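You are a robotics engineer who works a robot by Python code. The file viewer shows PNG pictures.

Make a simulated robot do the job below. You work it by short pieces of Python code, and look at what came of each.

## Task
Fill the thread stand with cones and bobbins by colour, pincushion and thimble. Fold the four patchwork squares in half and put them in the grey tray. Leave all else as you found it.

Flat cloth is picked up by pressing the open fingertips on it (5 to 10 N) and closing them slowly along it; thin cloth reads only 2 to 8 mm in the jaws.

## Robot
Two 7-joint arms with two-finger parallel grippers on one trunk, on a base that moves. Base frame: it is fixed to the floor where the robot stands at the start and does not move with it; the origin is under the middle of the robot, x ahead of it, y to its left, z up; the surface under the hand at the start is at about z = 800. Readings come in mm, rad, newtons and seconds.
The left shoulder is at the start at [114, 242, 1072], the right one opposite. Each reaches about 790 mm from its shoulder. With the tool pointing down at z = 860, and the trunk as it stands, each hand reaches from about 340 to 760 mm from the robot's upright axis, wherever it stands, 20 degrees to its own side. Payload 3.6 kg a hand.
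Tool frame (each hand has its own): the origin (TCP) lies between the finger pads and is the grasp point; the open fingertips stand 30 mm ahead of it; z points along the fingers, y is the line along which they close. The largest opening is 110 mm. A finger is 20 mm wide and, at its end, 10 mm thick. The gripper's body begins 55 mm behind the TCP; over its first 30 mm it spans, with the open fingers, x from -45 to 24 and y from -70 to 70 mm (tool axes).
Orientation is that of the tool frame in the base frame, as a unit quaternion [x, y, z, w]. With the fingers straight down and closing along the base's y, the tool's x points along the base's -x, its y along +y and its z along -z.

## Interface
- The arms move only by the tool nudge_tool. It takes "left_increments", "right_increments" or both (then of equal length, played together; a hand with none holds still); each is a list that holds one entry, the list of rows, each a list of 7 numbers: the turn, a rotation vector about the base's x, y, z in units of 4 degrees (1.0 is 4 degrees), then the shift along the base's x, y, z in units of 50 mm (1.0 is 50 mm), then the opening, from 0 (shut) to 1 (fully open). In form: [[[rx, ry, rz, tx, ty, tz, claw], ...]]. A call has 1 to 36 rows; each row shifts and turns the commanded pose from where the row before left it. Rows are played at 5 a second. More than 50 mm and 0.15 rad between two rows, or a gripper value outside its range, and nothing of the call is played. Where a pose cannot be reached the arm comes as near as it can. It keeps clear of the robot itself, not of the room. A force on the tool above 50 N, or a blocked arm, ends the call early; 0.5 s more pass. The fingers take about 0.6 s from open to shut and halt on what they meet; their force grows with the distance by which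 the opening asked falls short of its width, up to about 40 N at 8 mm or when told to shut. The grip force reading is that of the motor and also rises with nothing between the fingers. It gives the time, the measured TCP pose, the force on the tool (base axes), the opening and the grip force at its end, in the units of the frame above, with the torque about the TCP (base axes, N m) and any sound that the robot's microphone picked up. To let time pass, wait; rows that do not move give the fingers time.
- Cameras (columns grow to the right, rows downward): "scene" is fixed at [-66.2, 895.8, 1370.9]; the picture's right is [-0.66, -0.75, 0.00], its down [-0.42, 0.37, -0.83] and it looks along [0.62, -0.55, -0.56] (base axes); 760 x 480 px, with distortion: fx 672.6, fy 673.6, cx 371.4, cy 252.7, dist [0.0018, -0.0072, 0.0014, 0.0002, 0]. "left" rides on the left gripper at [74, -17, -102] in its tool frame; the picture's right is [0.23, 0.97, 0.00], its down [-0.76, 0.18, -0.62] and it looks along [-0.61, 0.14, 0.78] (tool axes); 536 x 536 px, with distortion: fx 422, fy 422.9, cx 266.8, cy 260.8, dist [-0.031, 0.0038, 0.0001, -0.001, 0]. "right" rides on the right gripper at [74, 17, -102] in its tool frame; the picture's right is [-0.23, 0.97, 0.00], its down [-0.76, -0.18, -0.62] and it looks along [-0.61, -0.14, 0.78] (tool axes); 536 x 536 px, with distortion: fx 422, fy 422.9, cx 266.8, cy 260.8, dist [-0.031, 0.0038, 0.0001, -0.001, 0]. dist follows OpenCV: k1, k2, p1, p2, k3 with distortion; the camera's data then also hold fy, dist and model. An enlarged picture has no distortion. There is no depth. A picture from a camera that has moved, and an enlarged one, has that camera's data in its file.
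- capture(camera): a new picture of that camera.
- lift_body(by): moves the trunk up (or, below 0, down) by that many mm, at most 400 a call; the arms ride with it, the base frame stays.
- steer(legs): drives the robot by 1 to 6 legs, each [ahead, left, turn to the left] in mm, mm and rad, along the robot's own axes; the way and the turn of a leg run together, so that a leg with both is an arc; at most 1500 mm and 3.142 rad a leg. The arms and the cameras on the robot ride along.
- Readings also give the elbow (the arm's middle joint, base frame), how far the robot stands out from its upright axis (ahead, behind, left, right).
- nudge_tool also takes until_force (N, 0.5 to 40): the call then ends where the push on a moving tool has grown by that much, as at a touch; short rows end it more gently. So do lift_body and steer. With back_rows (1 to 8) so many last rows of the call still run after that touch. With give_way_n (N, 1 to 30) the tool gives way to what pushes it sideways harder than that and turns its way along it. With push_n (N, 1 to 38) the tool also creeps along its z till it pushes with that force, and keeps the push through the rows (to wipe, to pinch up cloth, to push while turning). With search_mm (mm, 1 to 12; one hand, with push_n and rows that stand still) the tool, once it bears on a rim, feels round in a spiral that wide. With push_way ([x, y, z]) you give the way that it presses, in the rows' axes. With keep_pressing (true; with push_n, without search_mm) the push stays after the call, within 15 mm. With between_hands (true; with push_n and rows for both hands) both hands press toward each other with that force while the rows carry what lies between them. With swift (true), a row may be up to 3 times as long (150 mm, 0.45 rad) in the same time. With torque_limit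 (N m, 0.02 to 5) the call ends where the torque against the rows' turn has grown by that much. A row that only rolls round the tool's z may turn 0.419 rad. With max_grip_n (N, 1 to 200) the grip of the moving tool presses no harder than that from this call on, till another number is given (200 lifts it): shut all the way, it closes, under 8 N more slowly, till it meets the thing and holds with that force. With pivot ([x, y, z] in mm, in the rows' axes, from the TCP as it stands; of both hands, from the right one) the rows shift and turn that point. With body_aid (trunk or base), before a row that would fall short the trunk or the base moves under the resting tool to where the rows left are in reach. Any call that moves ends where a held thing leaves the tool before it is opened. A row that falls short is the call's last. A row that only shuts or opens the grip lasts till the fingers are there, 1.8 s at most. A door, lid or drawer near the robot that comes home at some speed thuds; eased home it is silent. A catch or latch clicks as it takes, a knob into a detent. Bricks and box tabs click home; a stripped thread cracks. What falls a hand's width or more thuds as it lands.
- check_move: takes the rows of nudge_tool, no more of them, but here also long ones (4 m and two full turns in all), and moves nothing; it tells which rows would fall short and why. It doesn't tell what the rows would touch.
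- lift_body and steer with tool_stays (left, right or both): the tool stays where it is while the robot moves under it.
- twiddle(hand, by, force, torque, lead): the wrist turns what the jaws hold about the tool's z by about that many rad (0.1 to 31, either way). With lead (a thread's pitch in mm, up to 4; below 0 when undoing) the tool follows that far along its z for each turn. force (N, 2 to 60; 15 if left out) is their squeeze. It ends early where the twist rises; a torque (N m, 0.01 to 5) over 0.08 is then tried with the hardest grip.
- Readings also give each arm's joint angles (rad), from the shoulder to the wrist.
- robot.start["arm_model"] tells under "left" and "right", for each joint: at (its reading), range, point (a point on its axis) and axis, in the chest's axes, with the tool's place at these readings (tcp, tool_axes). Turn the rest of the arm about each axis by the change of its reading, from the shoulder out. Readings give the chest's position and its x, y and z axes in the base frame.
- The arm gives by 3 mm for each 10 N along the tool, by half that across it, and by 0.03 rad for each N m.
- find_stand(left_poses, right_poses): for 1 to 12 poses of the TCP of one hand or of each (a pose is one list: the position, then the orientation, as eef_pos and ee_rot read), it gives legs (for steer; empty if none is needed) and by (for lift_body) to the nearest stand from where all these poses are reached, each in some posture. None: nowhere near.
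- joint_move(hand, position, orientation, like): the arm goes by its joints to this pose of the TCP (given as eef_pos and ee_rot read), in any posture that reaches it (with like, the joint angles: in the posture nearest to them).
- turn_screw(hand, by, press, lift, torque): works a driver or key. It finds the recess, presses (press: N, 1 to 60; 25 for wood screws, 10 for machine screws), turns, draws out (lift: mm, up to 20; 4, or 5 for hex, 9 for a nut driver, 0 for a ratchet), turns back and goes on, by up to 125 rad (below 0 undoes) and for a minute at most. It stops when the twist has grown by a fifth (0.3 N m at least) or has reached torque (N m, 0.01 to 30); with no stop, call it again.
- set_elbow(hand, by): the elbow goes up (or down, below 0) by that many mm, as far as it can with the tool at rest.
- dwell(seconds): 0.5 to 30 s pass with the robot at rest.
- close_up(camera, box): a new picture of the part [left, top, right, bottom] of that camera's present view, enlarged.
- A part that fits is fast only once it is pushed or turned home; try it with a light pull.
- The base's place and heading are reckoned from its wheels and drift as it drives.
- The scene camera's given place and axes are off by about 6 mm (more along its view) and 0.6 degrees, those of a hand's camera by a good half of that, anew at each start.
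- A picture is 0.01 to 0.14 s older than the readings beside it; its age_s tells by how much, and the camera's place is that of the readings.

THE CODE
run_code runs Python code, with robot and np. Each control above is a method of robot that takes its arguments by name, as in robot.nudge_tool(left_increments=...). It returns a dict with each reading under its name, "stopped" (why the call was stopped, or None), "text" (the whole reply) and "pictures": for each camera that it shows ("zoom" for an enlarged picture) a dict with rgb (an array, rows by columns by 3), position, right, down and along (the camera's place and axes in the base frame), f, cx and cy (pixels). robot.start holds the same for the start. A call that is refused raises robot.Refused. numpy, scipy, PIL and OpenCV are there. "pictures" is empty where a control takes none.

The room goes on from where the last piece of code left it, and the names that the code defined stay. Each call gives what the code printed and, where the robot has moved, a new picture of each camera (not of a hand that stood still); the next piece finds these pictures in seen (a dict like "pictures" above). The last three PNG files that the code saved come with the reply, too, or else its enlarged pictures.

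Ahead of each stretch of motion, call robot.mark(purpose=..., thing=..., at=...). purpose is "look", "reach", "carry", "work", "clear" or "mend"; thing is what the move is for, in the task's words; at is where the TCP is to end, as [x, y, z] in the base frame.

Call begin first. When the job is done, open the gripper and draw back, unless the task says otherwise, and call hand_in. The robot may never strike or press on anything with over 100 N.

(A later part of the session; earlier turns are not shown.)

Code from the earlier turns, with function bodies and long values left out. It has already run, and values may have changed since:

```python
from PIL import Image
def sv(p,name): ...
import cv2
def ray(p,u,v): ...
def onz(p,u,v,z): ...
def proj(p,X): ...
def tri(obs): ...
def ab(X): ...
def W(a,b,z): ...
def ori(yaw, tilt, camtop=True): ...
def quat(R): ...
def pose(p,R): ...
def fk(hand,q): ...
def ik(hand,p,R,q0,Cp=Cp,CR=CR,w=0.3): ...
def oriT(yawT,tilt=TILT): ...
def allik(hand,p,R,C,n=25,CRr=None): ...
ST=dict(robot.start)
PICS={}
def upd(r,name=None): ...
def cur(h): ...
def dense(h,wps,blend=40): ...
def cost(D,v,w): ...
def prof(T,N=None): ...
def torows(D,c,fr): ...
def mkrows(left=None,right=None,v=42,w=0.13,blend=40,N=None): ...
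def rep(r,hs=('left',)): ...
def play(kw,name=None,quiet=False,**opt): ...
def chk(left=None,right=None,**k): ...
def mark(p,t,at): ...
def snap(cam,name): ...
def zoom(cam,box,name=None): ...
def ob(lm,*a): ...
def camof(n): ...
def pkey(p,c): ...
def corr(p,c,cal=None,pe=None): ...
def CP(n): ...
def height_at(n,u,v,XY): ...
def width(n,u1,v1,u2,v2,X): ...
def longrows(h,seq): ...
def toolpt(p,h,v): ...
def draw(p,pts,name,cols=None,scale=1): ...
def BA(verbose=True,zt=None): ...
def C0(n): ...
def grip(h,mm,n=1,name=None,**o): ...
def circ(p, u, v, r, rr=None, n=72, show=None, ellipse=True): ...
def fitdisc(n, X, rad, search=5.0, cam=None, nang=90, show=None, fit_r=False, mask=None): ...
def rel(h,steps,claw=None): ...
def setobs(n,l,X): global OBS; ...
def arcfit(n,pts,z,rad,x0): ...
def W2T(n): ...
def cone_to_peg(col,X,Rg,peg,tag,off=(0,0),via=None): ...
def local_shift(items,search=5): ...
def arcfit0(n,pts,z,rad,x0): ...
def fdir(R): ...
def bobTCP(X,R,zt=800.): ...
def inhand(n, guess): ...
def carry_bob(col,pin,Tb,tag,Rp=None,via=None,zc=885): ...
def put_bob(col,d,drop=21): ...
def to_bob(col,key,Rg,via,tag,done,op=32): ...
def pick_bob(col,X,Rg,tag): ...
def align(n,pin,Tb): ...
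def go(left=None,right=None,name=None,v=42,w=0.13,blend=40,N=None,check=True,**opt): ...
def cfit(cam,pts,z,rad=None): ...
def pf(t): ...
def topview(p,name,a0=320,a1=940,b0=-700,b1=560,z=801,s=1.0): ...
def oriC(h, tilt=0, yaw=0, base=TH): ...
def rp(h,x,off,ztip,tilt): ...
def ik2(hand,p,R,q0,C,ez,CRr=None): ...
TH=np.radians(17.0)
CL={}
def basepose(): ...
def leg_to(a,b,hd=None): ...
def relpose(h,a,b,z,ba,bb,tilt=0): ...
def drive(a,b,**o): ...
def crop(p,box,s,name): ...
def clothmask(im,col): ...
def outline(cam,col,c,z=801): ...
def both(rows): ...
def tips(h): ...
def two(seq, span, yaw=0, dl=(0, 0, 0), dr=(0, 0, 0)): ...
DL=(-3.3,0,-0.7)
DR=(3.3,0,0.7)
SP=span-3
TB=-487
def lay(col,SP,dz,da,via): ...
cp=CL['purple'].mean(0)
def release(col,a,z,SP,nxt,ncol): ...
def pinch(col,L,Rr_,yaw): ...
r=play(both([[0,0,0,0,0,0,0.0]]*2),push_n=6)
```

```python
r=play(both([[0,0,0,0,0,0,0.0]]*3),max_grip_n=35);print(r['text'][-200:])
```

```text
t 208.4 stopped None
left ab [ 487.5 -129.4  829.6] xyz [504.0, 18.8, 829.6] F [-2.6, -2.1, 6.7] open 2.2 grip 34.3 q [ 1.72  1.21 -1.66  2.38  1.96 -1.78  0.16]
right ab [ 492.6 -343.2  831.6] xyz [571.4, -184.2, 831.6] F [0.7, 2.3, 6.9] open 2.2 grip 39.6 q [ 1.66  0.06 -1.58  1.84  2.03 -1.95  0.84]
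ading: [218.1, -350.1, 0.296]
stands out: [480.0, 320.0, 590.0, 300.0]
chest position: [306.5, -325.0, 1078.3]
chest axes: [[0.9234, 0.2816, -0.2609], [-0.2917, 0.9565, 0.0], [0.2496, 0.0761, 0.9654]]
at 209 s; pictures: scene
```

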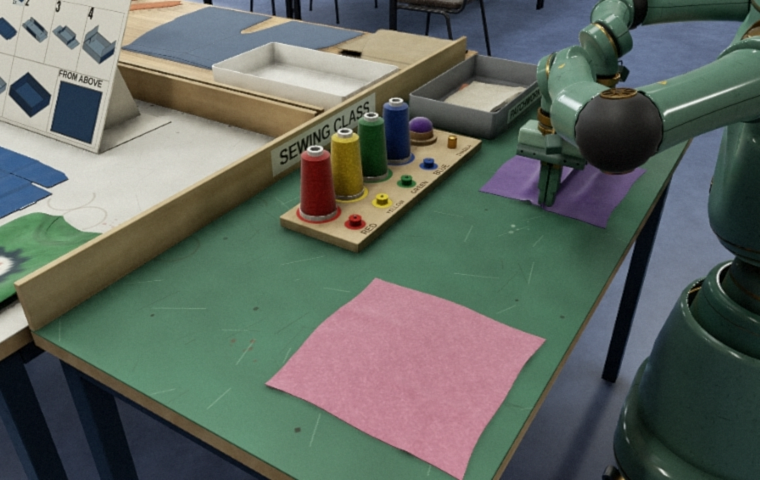

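```python
def lift(col,aft,yaw=0):
    tl,tr=ab(tips('left')),ab(tips('right'));span=np.linalg.norm((tl-tr)[:2]);m=(tl+tr)/2
    SP=span-3
    w0=two([(m[0]+3,m[1],912,0)],SP,yaw,(-2,0,-1),(2,0,1))
    w1=two([aft],SP,0,DL,DR)
    mark('work',col+' patchwork square',w1['left'][0][0])
    go(**{h:w0[h]+w1[h] for h in w0},v=28,blend=40)
    snap('left','hang_'+col);snap('right','hang_'+col)
    return SP
SP=lift('purple',(555,-400,998,12))
zoom('scene',[480,0,680,170]);
```

```text
t 211.8 stopped None
left ab [ 546.9 -294.1 1025.1] xyz [609.0, -121.3, 1025.1] F [0.0, 0.1, -0.1] open 2.2 grip 34.5 q [ 2.24  0.6  -1.52  2.11  2.44 -1.98  0.6 ]
right ab [ 553.2 -506.1 1025. ] xyz [677.0, -322.2, 1025.0] F [-0.2, 0.0, -0.9] open 2.2 grip 40.3 q [ 2.1   0.57 -1.37  2.08  2.49 -2.18  0.72]
at 212 s; pictures: scene, right, left, 306_zoom.png
```

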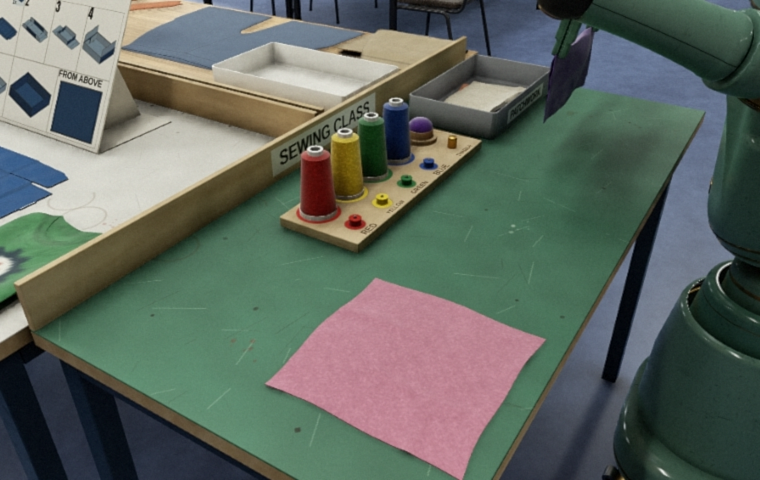

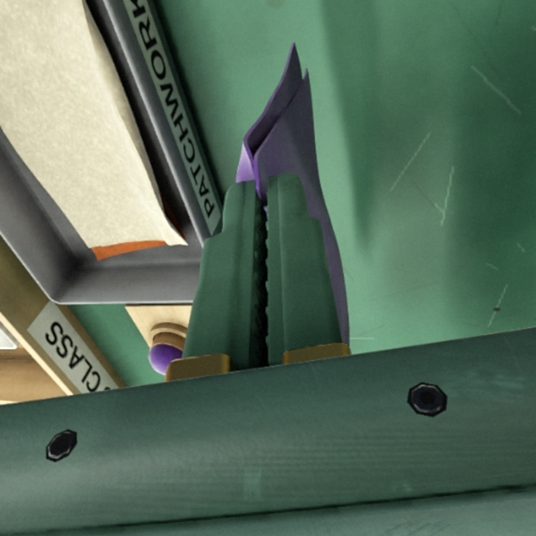

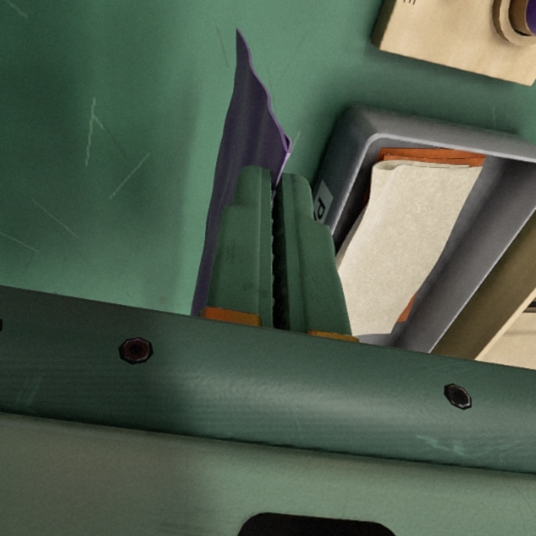

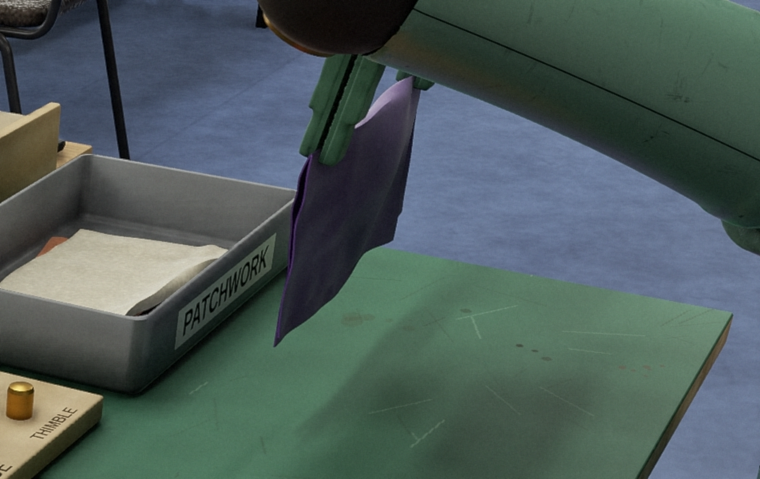

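```python
topview(C0('hang_purple_left'),'a.png',630,920,-690,-280,z=812,s=1.8)
a=zoom('left',[170,10,350,190]);b=zoom('right',[200,20,380,200])
Image.fromarray(np.hstack([a['rgb'],b['rgb']]).astype('uint8')).save('b.png')
```

```text
at 213 s; pictures: a.png, b.png
```

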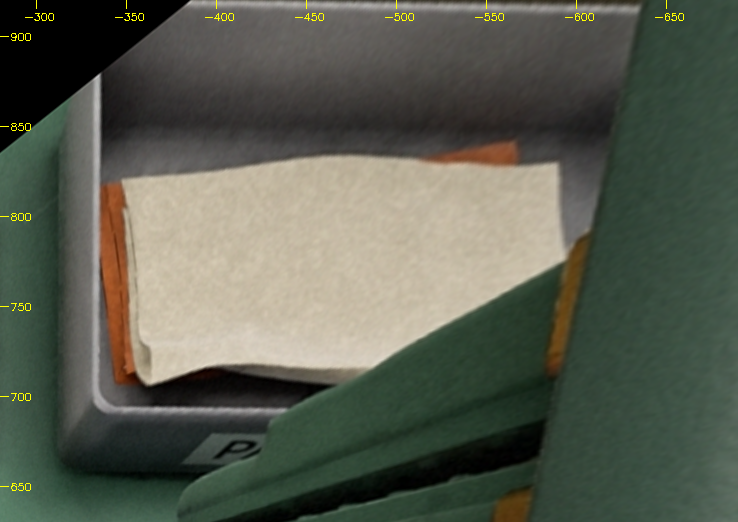

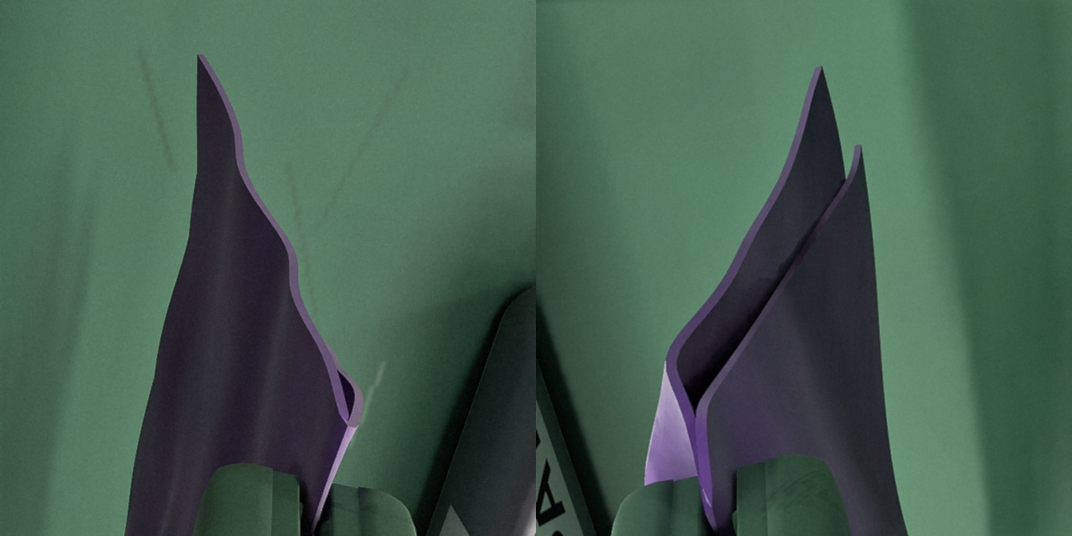

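```python
def lay(col,SP,dz,da,via):
    seq=via+[(795+da,TB,996,33),(834+da,TB,935+dz,35)]
    end=[(831+da,TB,918+dz,35),(806+da,TB,890+dz,33),(766+da,TB,847+dz,29),(726+da,TB,821+dz,26)]
    mark('carry',col+' patchwork square',two(end,SP,0,DL,DR)['left'][-1][0])
    go(**two(seq,SP,0,DL,DR),v=32,blend=[70]*len(via)+[40],quiet=True)
    print(ST['left_opening'],ST['right_opening'],ST['left_contact_force'],ST['right_contact_force'])
    zoom('scene',[390,10,570,150])
    go(**two(end,SP,0,DL,DR),v=14,blend=15)
    snap('left','lay_'+col);snap('right','lay_'+col);zoom('scene',[390,10,570,150])
    return end[-1]
e=lay('purple',SP,13,-4,[(650,-470,1002,21)])
```

```text
2.2 2.2 [0.1, 0.1, -0.1] [-0.4, 0.1, -0.5]
t 219.3 stopped None
left ab [ 705.8 -381.6  861. ] xyz [786.5, -158.6, 861.0] F [-0.1, 0.1, 0.0] open 2.2 grip 34.6 q [ 1.74  0.26 -1.58  1.59  1.56 -1.73  0.33]
right ab [ 712.2 -592.4  861.2] xyz [854.3, -358.3, 861.2] F [0.0, 0.4, -0.5] open 2.2 grip 39.6 q [ 1.38  0.68 -1.1   1.82  1.49 -1.9   0.01]
at 219 s; pictures: scene, right, left, 312_zoom.png, 317_zoom.png
```

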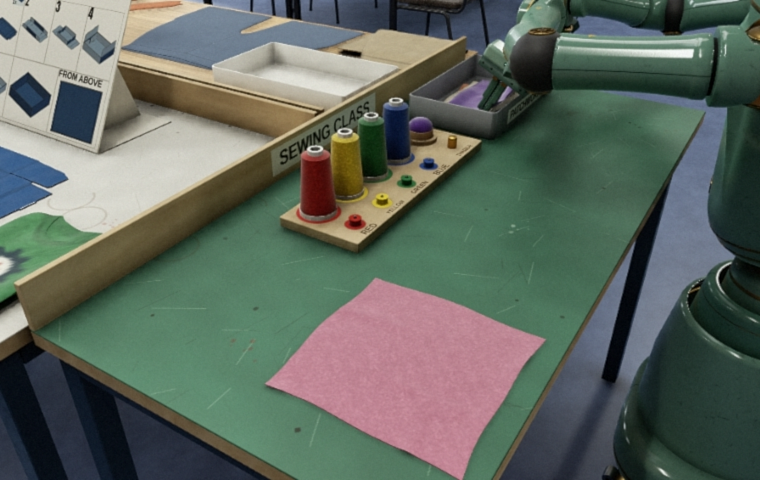

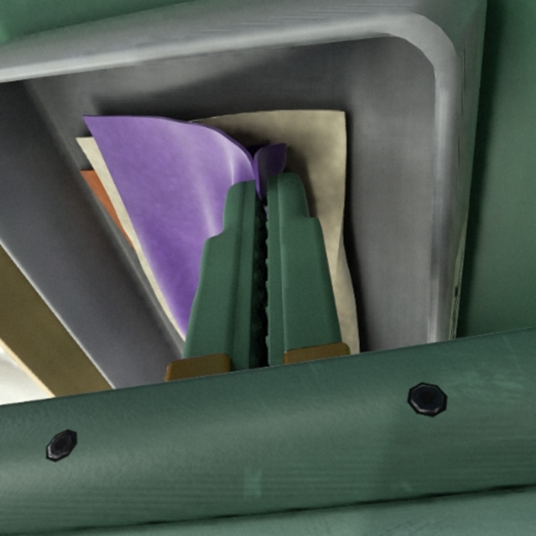

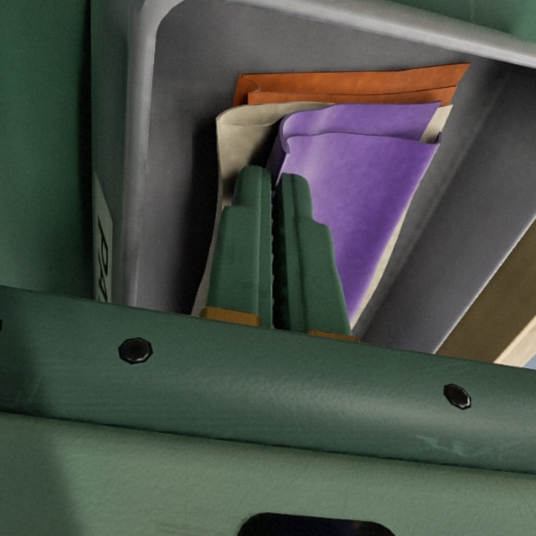

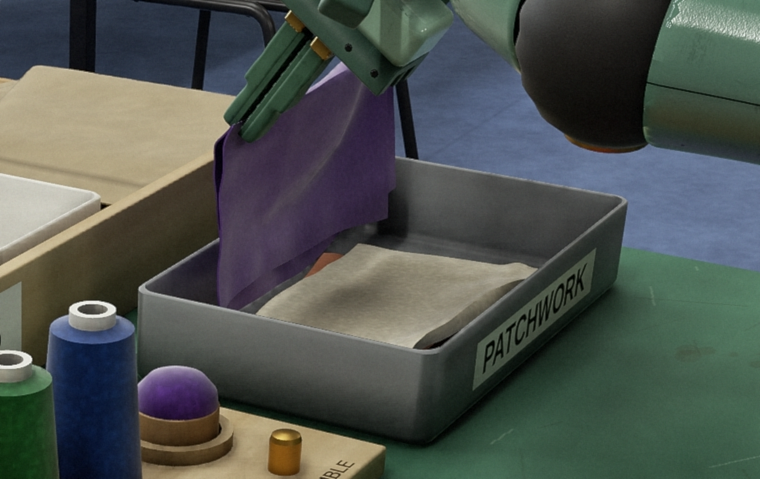

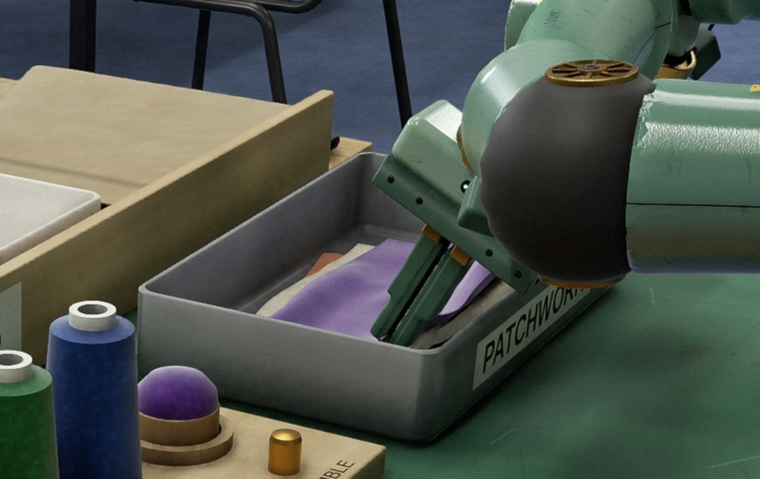

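```python
ck=CL['pink'].mean(0)
def release(col,a,z,SP,nxt,ncol,at=None):
    mark('clear',col+' patchwork square',two([(a-15,TB,895,22)],SP,0,DL,DR)['left'][0][0])
    play(both([[0,0,0,0,0,0,18/110]]),quiet=True)
    wp=two([(a-16,TB,898,21,20)],SP,0,DL,DR)
    w2=two(nxt,210,0,(-2,0,0),(2,0,0))
    if ncol: mark('reach',ncol+' patchwork square',w2['left'][-1][0] if at is None else at)
    go(**{h:wp[h]+w2[h] for h in wp},v=36,blend=[20]+[60]*len(nxt))
release('purple',722,834,SP,[(610,-420,930,10,36),(ck[0]+3,-229,925,0,44)],'pink',W(ck[0],ck[1]+105,955))
zoom('scene',[435,65,530,122]);
r=drive(106,160)
snap('left','hov_k');snap('right','hov_k')
for nme,cam in(('scene',CP('s_scene')),('left',C0('hov_k_left')),('right',C0('hov_k_right'))):
    print(nme);outline(cam,'pink',ck)
zoom('scene',[435,65,530,122]);
```

```text
t 223.2 stopped None
left ab [ 490.4 -124.4  954.5] xyz [505.3, 24.4, 954.5] F [0.1, -0.1, 0.0] open 42.3 grip 0.1 q [ 2.08  1.23 -1.55  2.36  2.51 -2.07  0.28]
right ab [ 494.7 -332.9  955.1] xyz [570.4, -173.7, 955.1] F [0.2, -0.6, -0.8] open 43.4 grip 0.0 q [ 1.95  0.02 -1.44  1.79  2.41 -2.06  0.91]
stopped None base [108.64 130.96] heading 17.02 t 226.8
t 226.8 stopped None
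left ab [492.6 410.  954.5] xyz [351.2, 536.1, 954.5] F [-0.2, -0.1, -0.1] open 42.3 grip 0.1 q [ 2.08  1.23 -1.55  2.36  2.51 -2.07  0.28]
right ab [498.  201.1 955.5] xyz [417.4, 337.9, 955.5] F [0.6, -0.3, -0.4] open 43.4 grip 0.1 q [ 1.95  0.02 -1.44  1.79  2.4  -2.06  0.91]
scene
  near/far by b: [(110, 365.7, 616.2, 491.0), (80, 370.7, 617.7, 494.2), (40, 372.2, 621.7, 497.0), (0, 371.2, 624.7, 498.0), (-40, 373.2, 623.2, 498.2), (-80, 372.7, 618.7, 495.7), (-110, 368.7, 618.7, 493.7)]
  left/right at middle: 455.4 201.9
left
  near/far by b: [(80, 376.2, 622.2, 499.2), (40, 377.2, 626.2, 501.7), (0, 376.2, 628.7, 502.5)]
  left/right at middle: 456.9 208.9
right
  near/far by b: [(-40, 384.7, 635.2, 510.0), (-80, 383.2, 630.7, 507.0), (-110, 380.2, 630.7, 505.5)]
  left/right at middle: 447.4 197.9
at 227 s; pictures: scene, right, left, 322_zoom.png, 326_zoom.png
```

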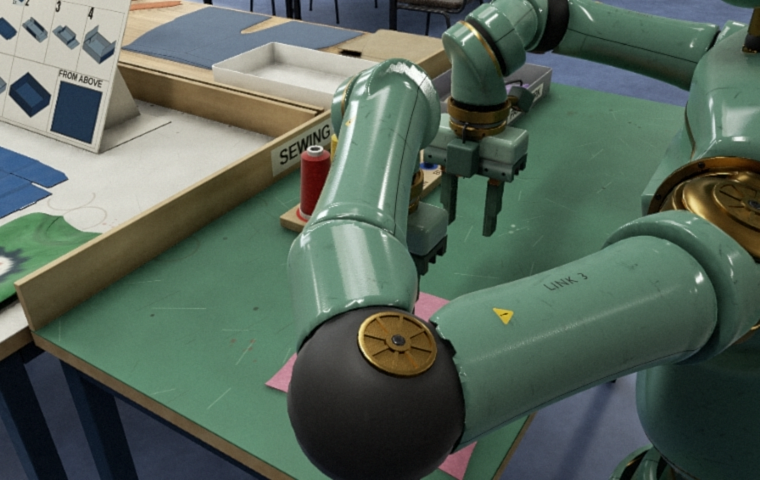

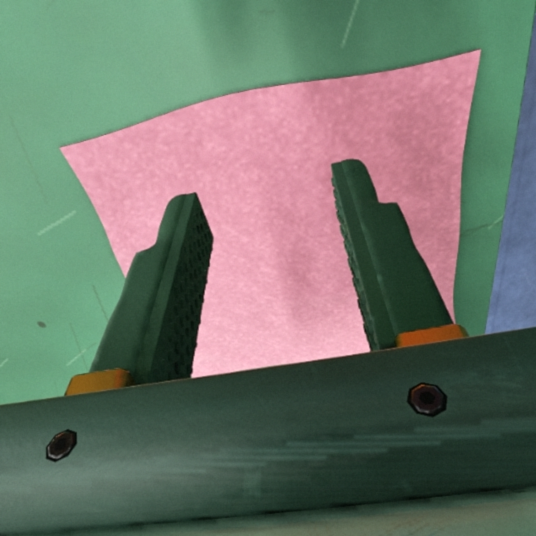

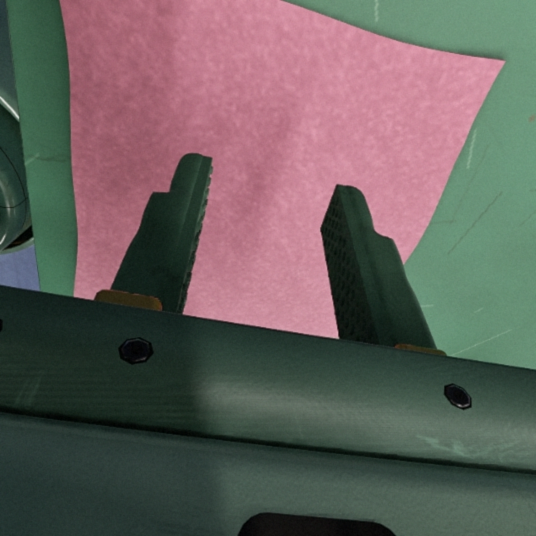

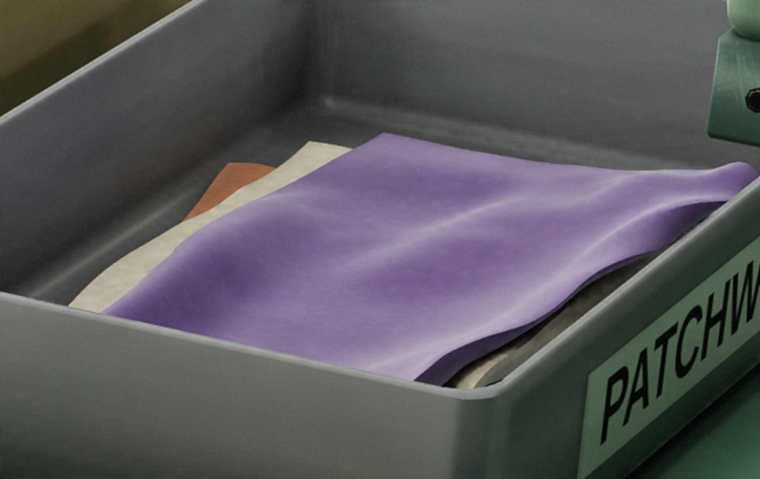

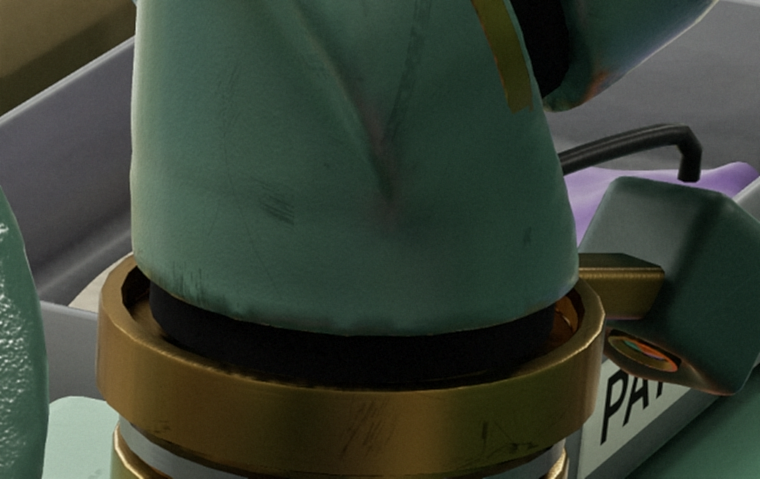

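```python
print(r['text'][-250:])
def crop2(p,box,s):
    im=np.array(p['rgb']).astype('uint8')[box[1]:box[3],box[0]:box[2]];return cv2.resize(im,None,fx=s,fy=s,interpolation=cv2.INTER_CUBIC)
Image.fromarray(np.hstack([crop2(PICS['lay_purple_left'],(200,50,480,350),2.5),crop2(PICS['lay_purple_right'],(60,70,340,370),2.5)])).save('a.png')
import glob,os
print(sorted(glob.glob('*.png'))[-30:])
```

```text
el left (down, up): [-191.0, 572.0]
robot x, y, heading: [65.6, 157.0, 0.297]
stands out: [490.0, 320.0, 590.0, 300.0]
chest position: [154.5, 186.6, 1077.3]
chest axes: [[0.9219, 0.2845, -0.2628], [-0.2949, 0.9555, 0.0002], [0.2512, 0.0773, 0.9649]]
['a.png', 'b.png', 'c.png', 'f.png']
at 227 s; pictures: a.png
```

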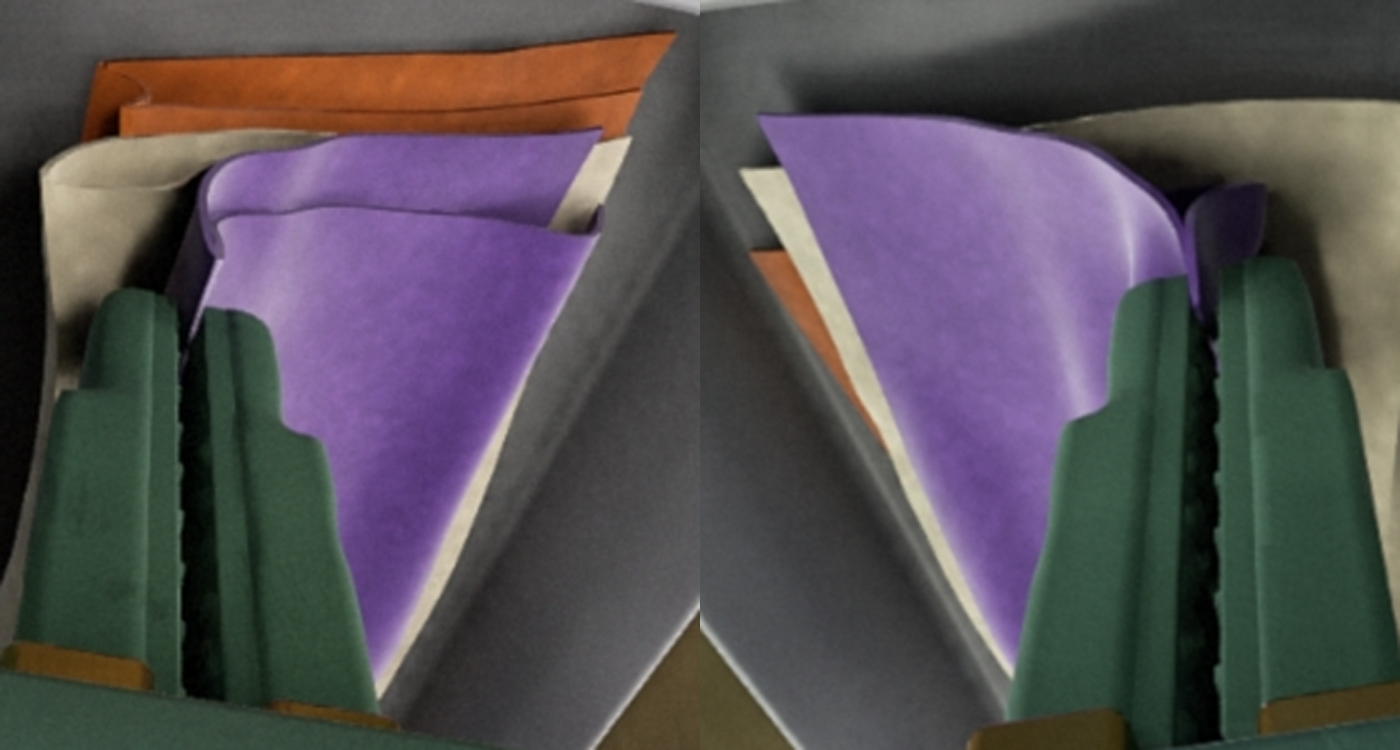

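```python
cam=C0('lay_purple_left')
for nme,(u,v,z) in dict(pur_low=(440,101,811),pur_top=(440,143,818),pur_curl=(441,132,812),white_top=(452,105,809),or_low=(470,63,803),or_top=(456,86,805),pur_fold_apex=(288,153,845)).items(): print(nme,ab(onz(cam,u,v,z)))
cam=C0('lay_purple_right')
for nme,(u,v,z) in dict(pur_top=(83,116,815),white_top=(76,137,810),or_low=(80,170,804),whitefold=(345,111,815)).items(): print(nme,ab(onz(cam,u,v,z)))
cam=C0('lay_white_left')
for nme,(u,v,z) in dict(white_top=(459,118,809),white_low=(432,119,807)).items(): print(nme,ab(onz(cam,u,v,z)))
Image.fromarray(np.hstack([crop2(PICS['hang_purple_left'],(190,20,330,330),3),crop2(PICS['hang_purple_right'],(220,30,360,340),3)])).save('a.png')
```

```text
pur_low [ 812.35 -349.9   811.  ]
pur_top [ 817.12 -367.2   818.  ]
pur_curl [ 821.96 -364.25  812.  ]
white_top [ 824.29 -351.79  809.  ]
or_low [ 830.4  -333.55  803.  ]
or_top [ 825.86 -344.04  805.  ]
pur_fold_apex [ 714.38 -359.49  845.  ]
pur_top [ 821.4  -620.57  815.  ]
white_top [ 840.31 -608.71  810.  ]
or_low [ 859.58 -586.93  804.  ]
whitefold [ 701.27 -616.64  815.  ]
white_top [ 825.12 -351.45  809.  ]
white_low [ 810.68 -353.66  807.  ]
at 227 s; pictures: a.png
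```

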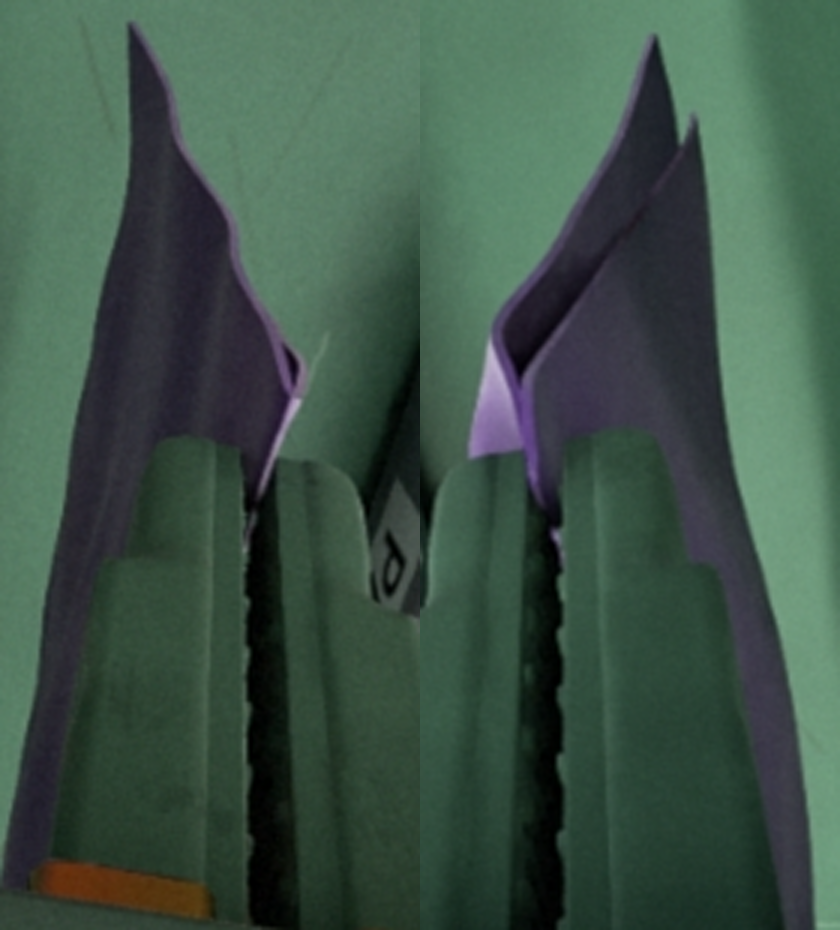

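```python
PL=W(498.5,435,833.5);PR=W(506.5,220,835)
mark('reach','pink patchwork square',PL-[0,0,4])
go(left=[(PL,oriC('left',0,0,TH),44)],right=[(PR,oriC('right',0,0,TH),44)],v=30,quiet=True,max_grip_n=200)
mark('work','pink patchwork square',PL-[0,0,4])
r=play(both([[0,0,0,0,0,0,0.4]]*4),push_n=6.5)
assert min(ST['left_contact_force'][2],ST['right_contact_force'][2])>4
r=play(both([[0,0,0,0,0,0,float(x)] for x in np.r_[np.linspace(0.36,0,10),0]]),push_n=6.5)
zoom('left',[215,115,345,245]);zoom('right',[200,120,330,250]);zoom('scene',[435,65,530,122]);
```

```text
t 229.4 stopped None
left ab [498.1 434.9 829.9] xyz [349.2, 561.5, 829.9] F [0.2, 0.0, 7.3] open 42.3 grip 0.1 q [ 1.7   1.3  -1.62  2.34  1.96 -1.76  0.02]
right ab [506.1 220.1 831.6] xyz [419.6, 358.4, 831.6] F [-0.8, -0.7, 7.6] open 43.4 grip 0.0 q [ 1.65 -0.03 -1.56  1.72  2.03 -1.97  0.82]
t 233.9 stopped None
left ab [497.9 434.4 829.7] xyz [349.1, 561.0, 829.7] F [-0.1, 0.0, 6.1] open 2.2 grip 40.4 q [ 1.7   1.3  -1.62  2.34  1.96 -1.76  0.03]
right ab [505.9 220.4 831.6] xyz [419.4, 358.7, 831.6] F [-0.2, -0.4, 8.1] open 2.2 grip 40.0 q [ 1.66 -0.04 -1.56  1.71  2.04 -1.97  0.82]
at 234 s; pictures: scene, right, left, 332_zoom.png, 333_zoom.png, 334_zoom.png
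```

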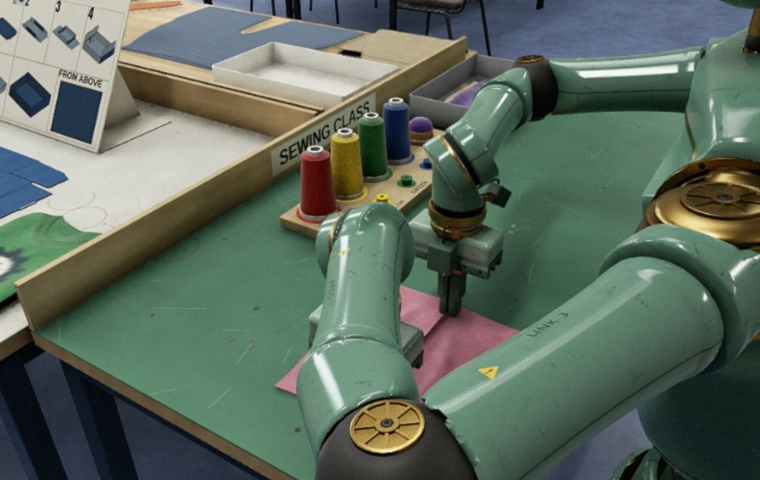

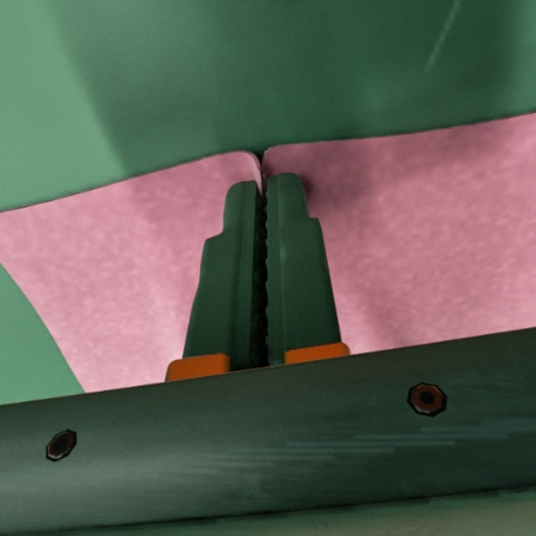

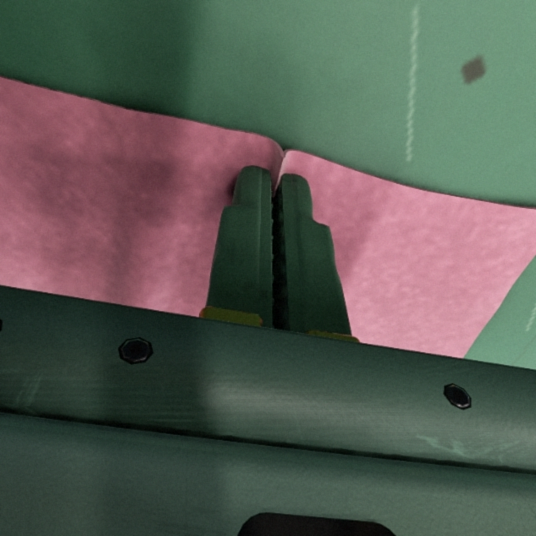

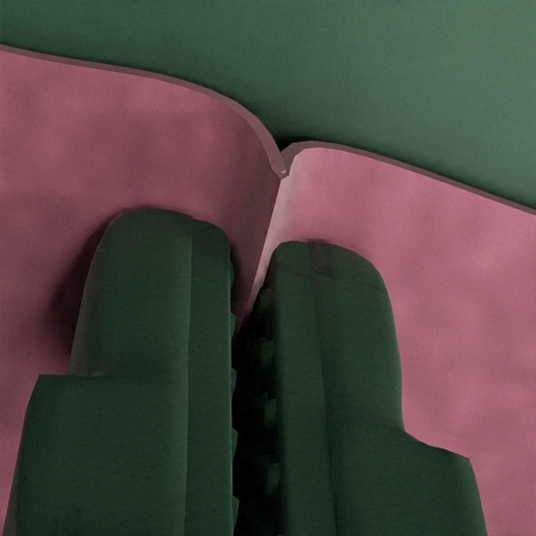

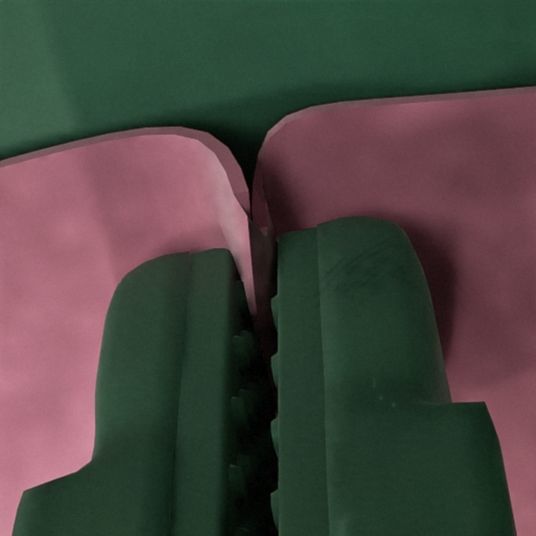

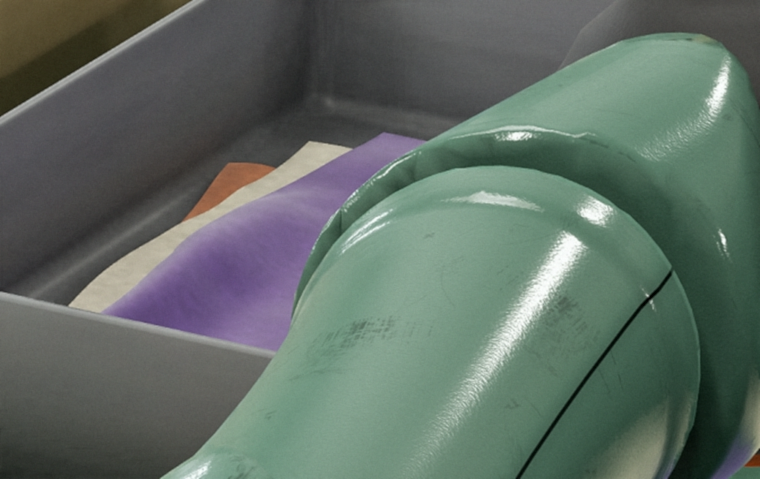

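```python
SP=lift('pink',(555,135,998,12))
assert min(ST['left_opening'],ST['right_opening'])>1.5
mark('carry','pink patchwork square',W(710,-380,870))
r=drive(106,-397)
snap('left','tray_k');snap('right','tray_k')
topview(C0('tray_k_left'),'a.png',630,920,-690,-280,z=815,s=1.8);topview(C0('tray_k_right'),'b.png',630,920,-690,-280,z=815,s=1.8)
a=zoom('left',[330,100,536,360]);b=zoom('scene',[420,0,640,150]);sv(a,'c.png')
```

```text
t 237.6 stopped None
left ab [ 545.8  241.6 1024.5] xyz [451.3, 390.6, 1024.5] F [-0.3, -0.1, -0.1] open 2.2 grip 39.8 q [ 2.23  0.6  -1.5   2.12  2.46 -2.    0.62]
right ab [ 552.6   29.7 1024.5] xyz [519.8, 190.0, 1024.5] F [0.2, -0.1, -0.5] open 2.2 grip 39.9 q [ 2.09  0.57 -1.36  2.1   2.49 -2.18  0.74]
stopped None base [ 103.69 -386.29] heading 16.9 t 241.0
t 241.0 stopped None
left ab [ 542.7 -281.8 1024.6] xyz [601.4, -110.8, 1024.6] F [-0.1, 0.2, -0.2] open 2.2 grip 39.9 q [ 2.23  0.6  -1.5   2.12  2.46 -2.    0.62]
right ab [ 547.9 -492.8 1024.2] xyz [668.0, -311.1, 1024.2] F [0.1, 0.2, -0.9] open 2.2 grip 39.6 q [ 2.09  0.57 -1.36  2.1   2.49 -2.18  0.74]
at 241 s; pictures: scene, right, left, a.png, b.png, c.png
```

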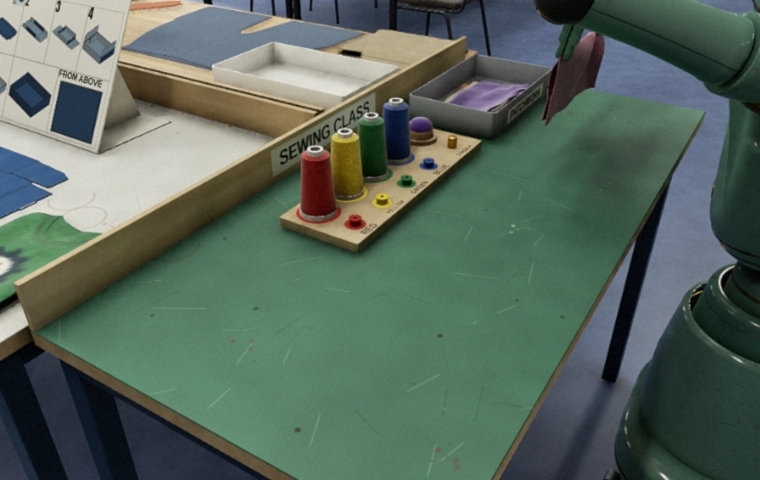

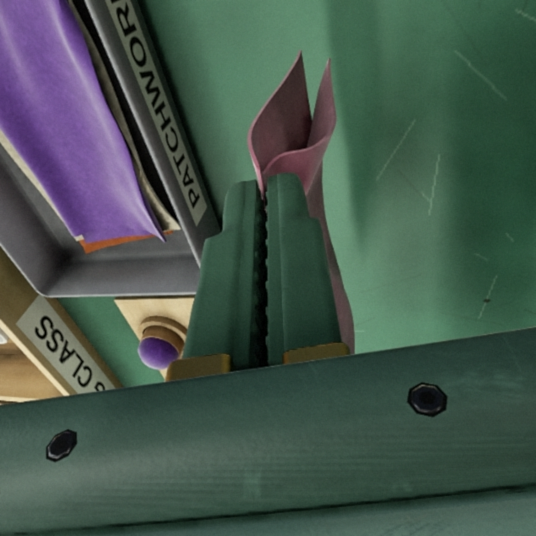

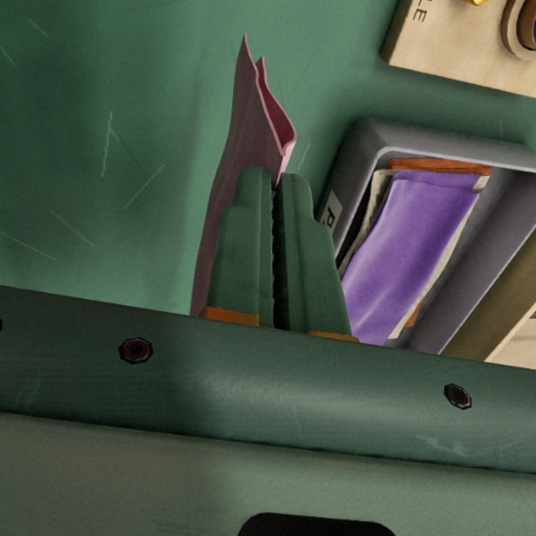

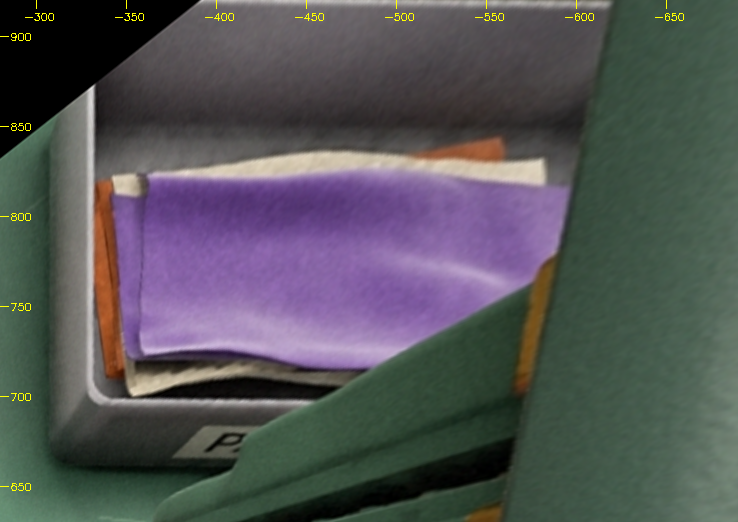

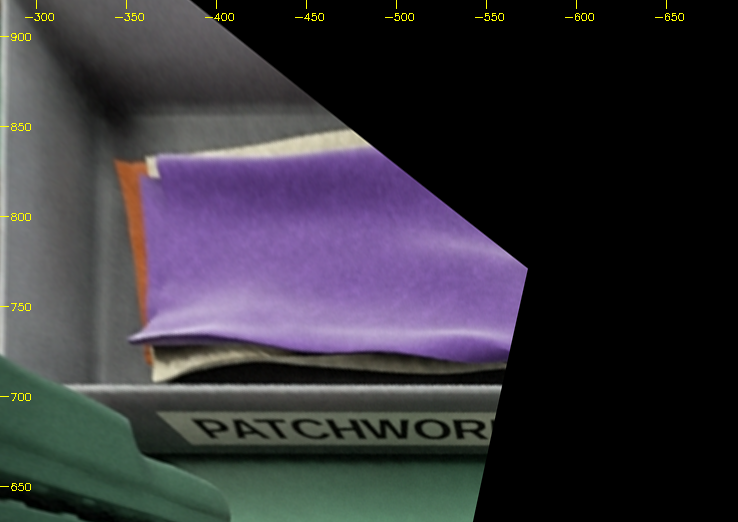

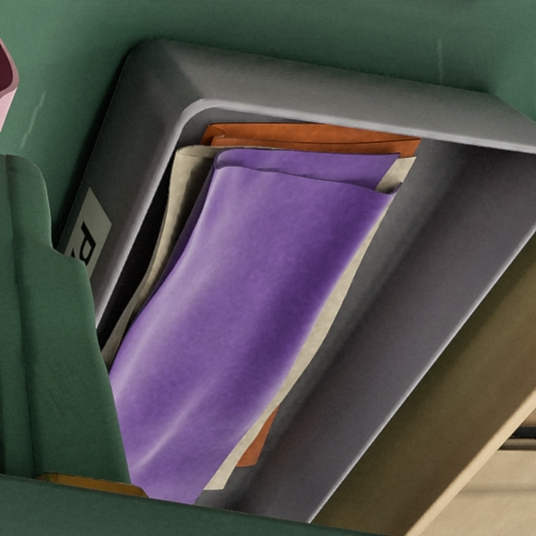

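```python
zl=zoom('left',[360,145,510,295],'zk_left');zr=zoom('right',[60,140,210,290],'zk_right');zs=zoom('scene',[435,65,545,130],'zk_scene')
print('rim corner now/before',ab(onz(C0('tray_k_left'),383,149,858)),ab(onz(C0('hang_purple_left'),375,135,858)),ab(onz(C0('tray_k_right'),42,295,858)),ab(onz(C0('hang_purple_right'),52,302,858)))
```

```text
rim corner now/before [ 672.7  -314.26  858.  ] [ 668.89 -317.31  858.  ] [ 871.96 -324.73  858.  ] [ 870.2 -328.1  858. ]
at 241 s; pictures: 346_zoom.png, 347_zoom.png, 348_zoom.png
```

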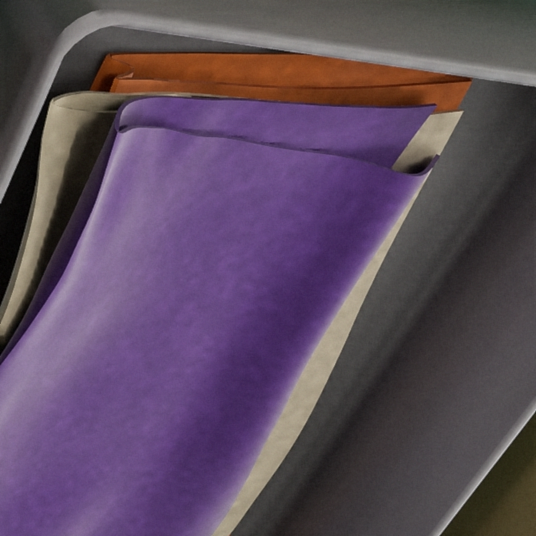

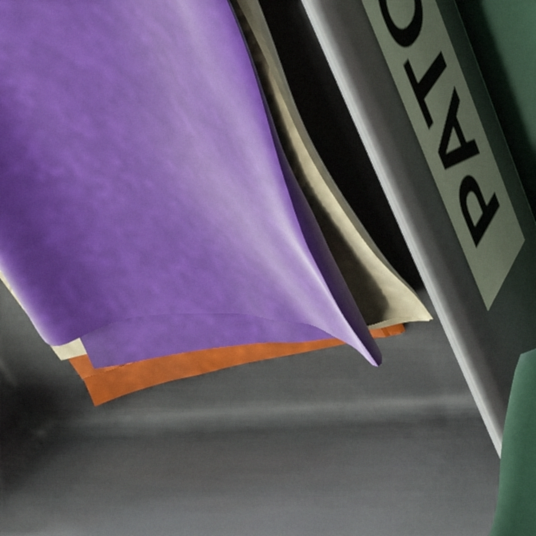

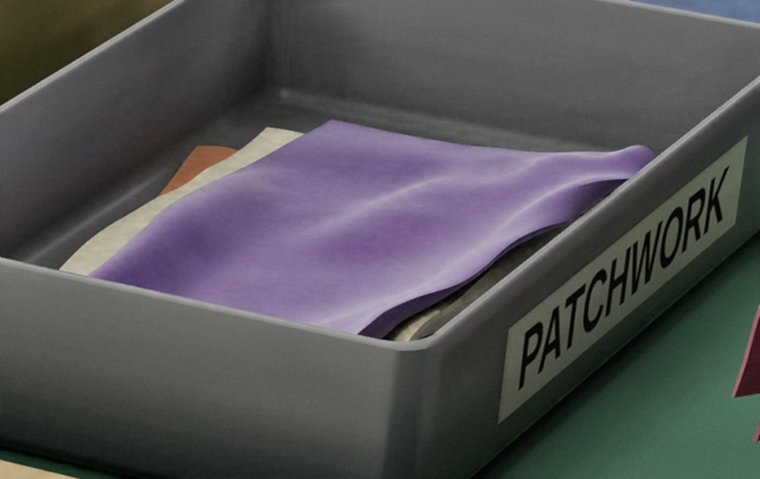

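```python
cl=C0('zk_left');cr=dict(C0('zk_right'))
off=onz(cl,470,79,803)-onz(cr,95,405,803);print('offset',ab(off));cr['position']=cr['position']+off
for nme,(u,v,u2,v2) in dict(apex=(119,130,379,364),pur_low=(437,104,93,367),white_top=(462,111,60,359),white_fold=(52,100,431,320),or_fold=(108,55,404,333),curl=(424,173,55,345)).items():
    X,e=tri([(cl,u,v),(cr,u2,v2)]);print(nme,ab(X),np.round(e,1))
print(ab(tips('left')),ab(tips('right')),SP)
zoom('scene',[520,10,640,135]);
```

```text
offset [-11.98  -3.54   0.  ]
apex [ 717.56 -356.64  819.45] [2.2 2.2]
pur_low [ 829.9  -348.29  797.76] [0.7 0.7]
white_top [ 842.5  -350.6   795.16] [0.5 0.5]
white_fold [ 706.67 -358.76  802.81] [1.8 1.8]
or_fold [ 723.26 -348.5   793.34] [1.8 1.8]
curl [ 828.03 -364.57  808.36] [1.2 1.2]
[ 548.69 -281.93  995.2 ] [ 553.98 -492.67  994.83] 211.36747524323638
at 241 s; pictures: 349_zoom.png
```

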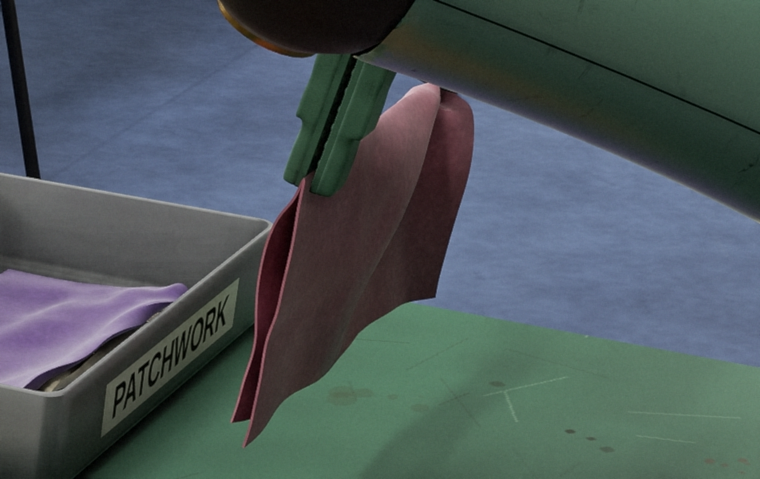

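```python
TB=-484
seq=[(650,-467,1002,21),(800,TB,998,33),(841,TB,950,35)]
end=[(834,TB,930,35),(806,TB,914,35),(768,TB,866,34),(740,TB,842,34),(722,TB,835,34)]
mark('carry','pink patchwork square',two(end,SP,0,DL,DR)['left'][-1][0])
go(**two(seq,SP,0,DL,DR),v=32,blend=[70,40],quiet=True)
print(ST['left_opening'],ST['right_opening'],ST['left_contact_force'],ST['right_contact_force'])
zoom('scene',[390,10,570,150])
go(**two(end,SP,0,DL,DR),v=14,blend=12)
snap('left','lay_pink');snap('right','lay_pink');zoom('scene',[390,10,570,150]);
```

```text
2.2 2.2 [0.0, 0.0, 0.1] [-0.2, 0.1, -0.4]
t 247.5 stopped None
left ab [ 701.6 -377.9  859.2] xyz [781.4, -156.3, 859.2] F [-0.1, -0.1, 0.1] open 2.2 grip 40.0 q [ 1.71  0.25 -1.59  1.67  1.39 -1.76  0.44]
right ab [ 707.9 -588.7  860.4] xyz [849.1, -356.0, 860.4] F [0.0, 0.1, -0.5] open 2.2 grip 40.7 q [ 1.31  0.73 -1.08  1.93  1.3  -1.82  0.01]
at 248 s; pictures: scene, right, left, 352_zoom.png, 357_zoom.png
```

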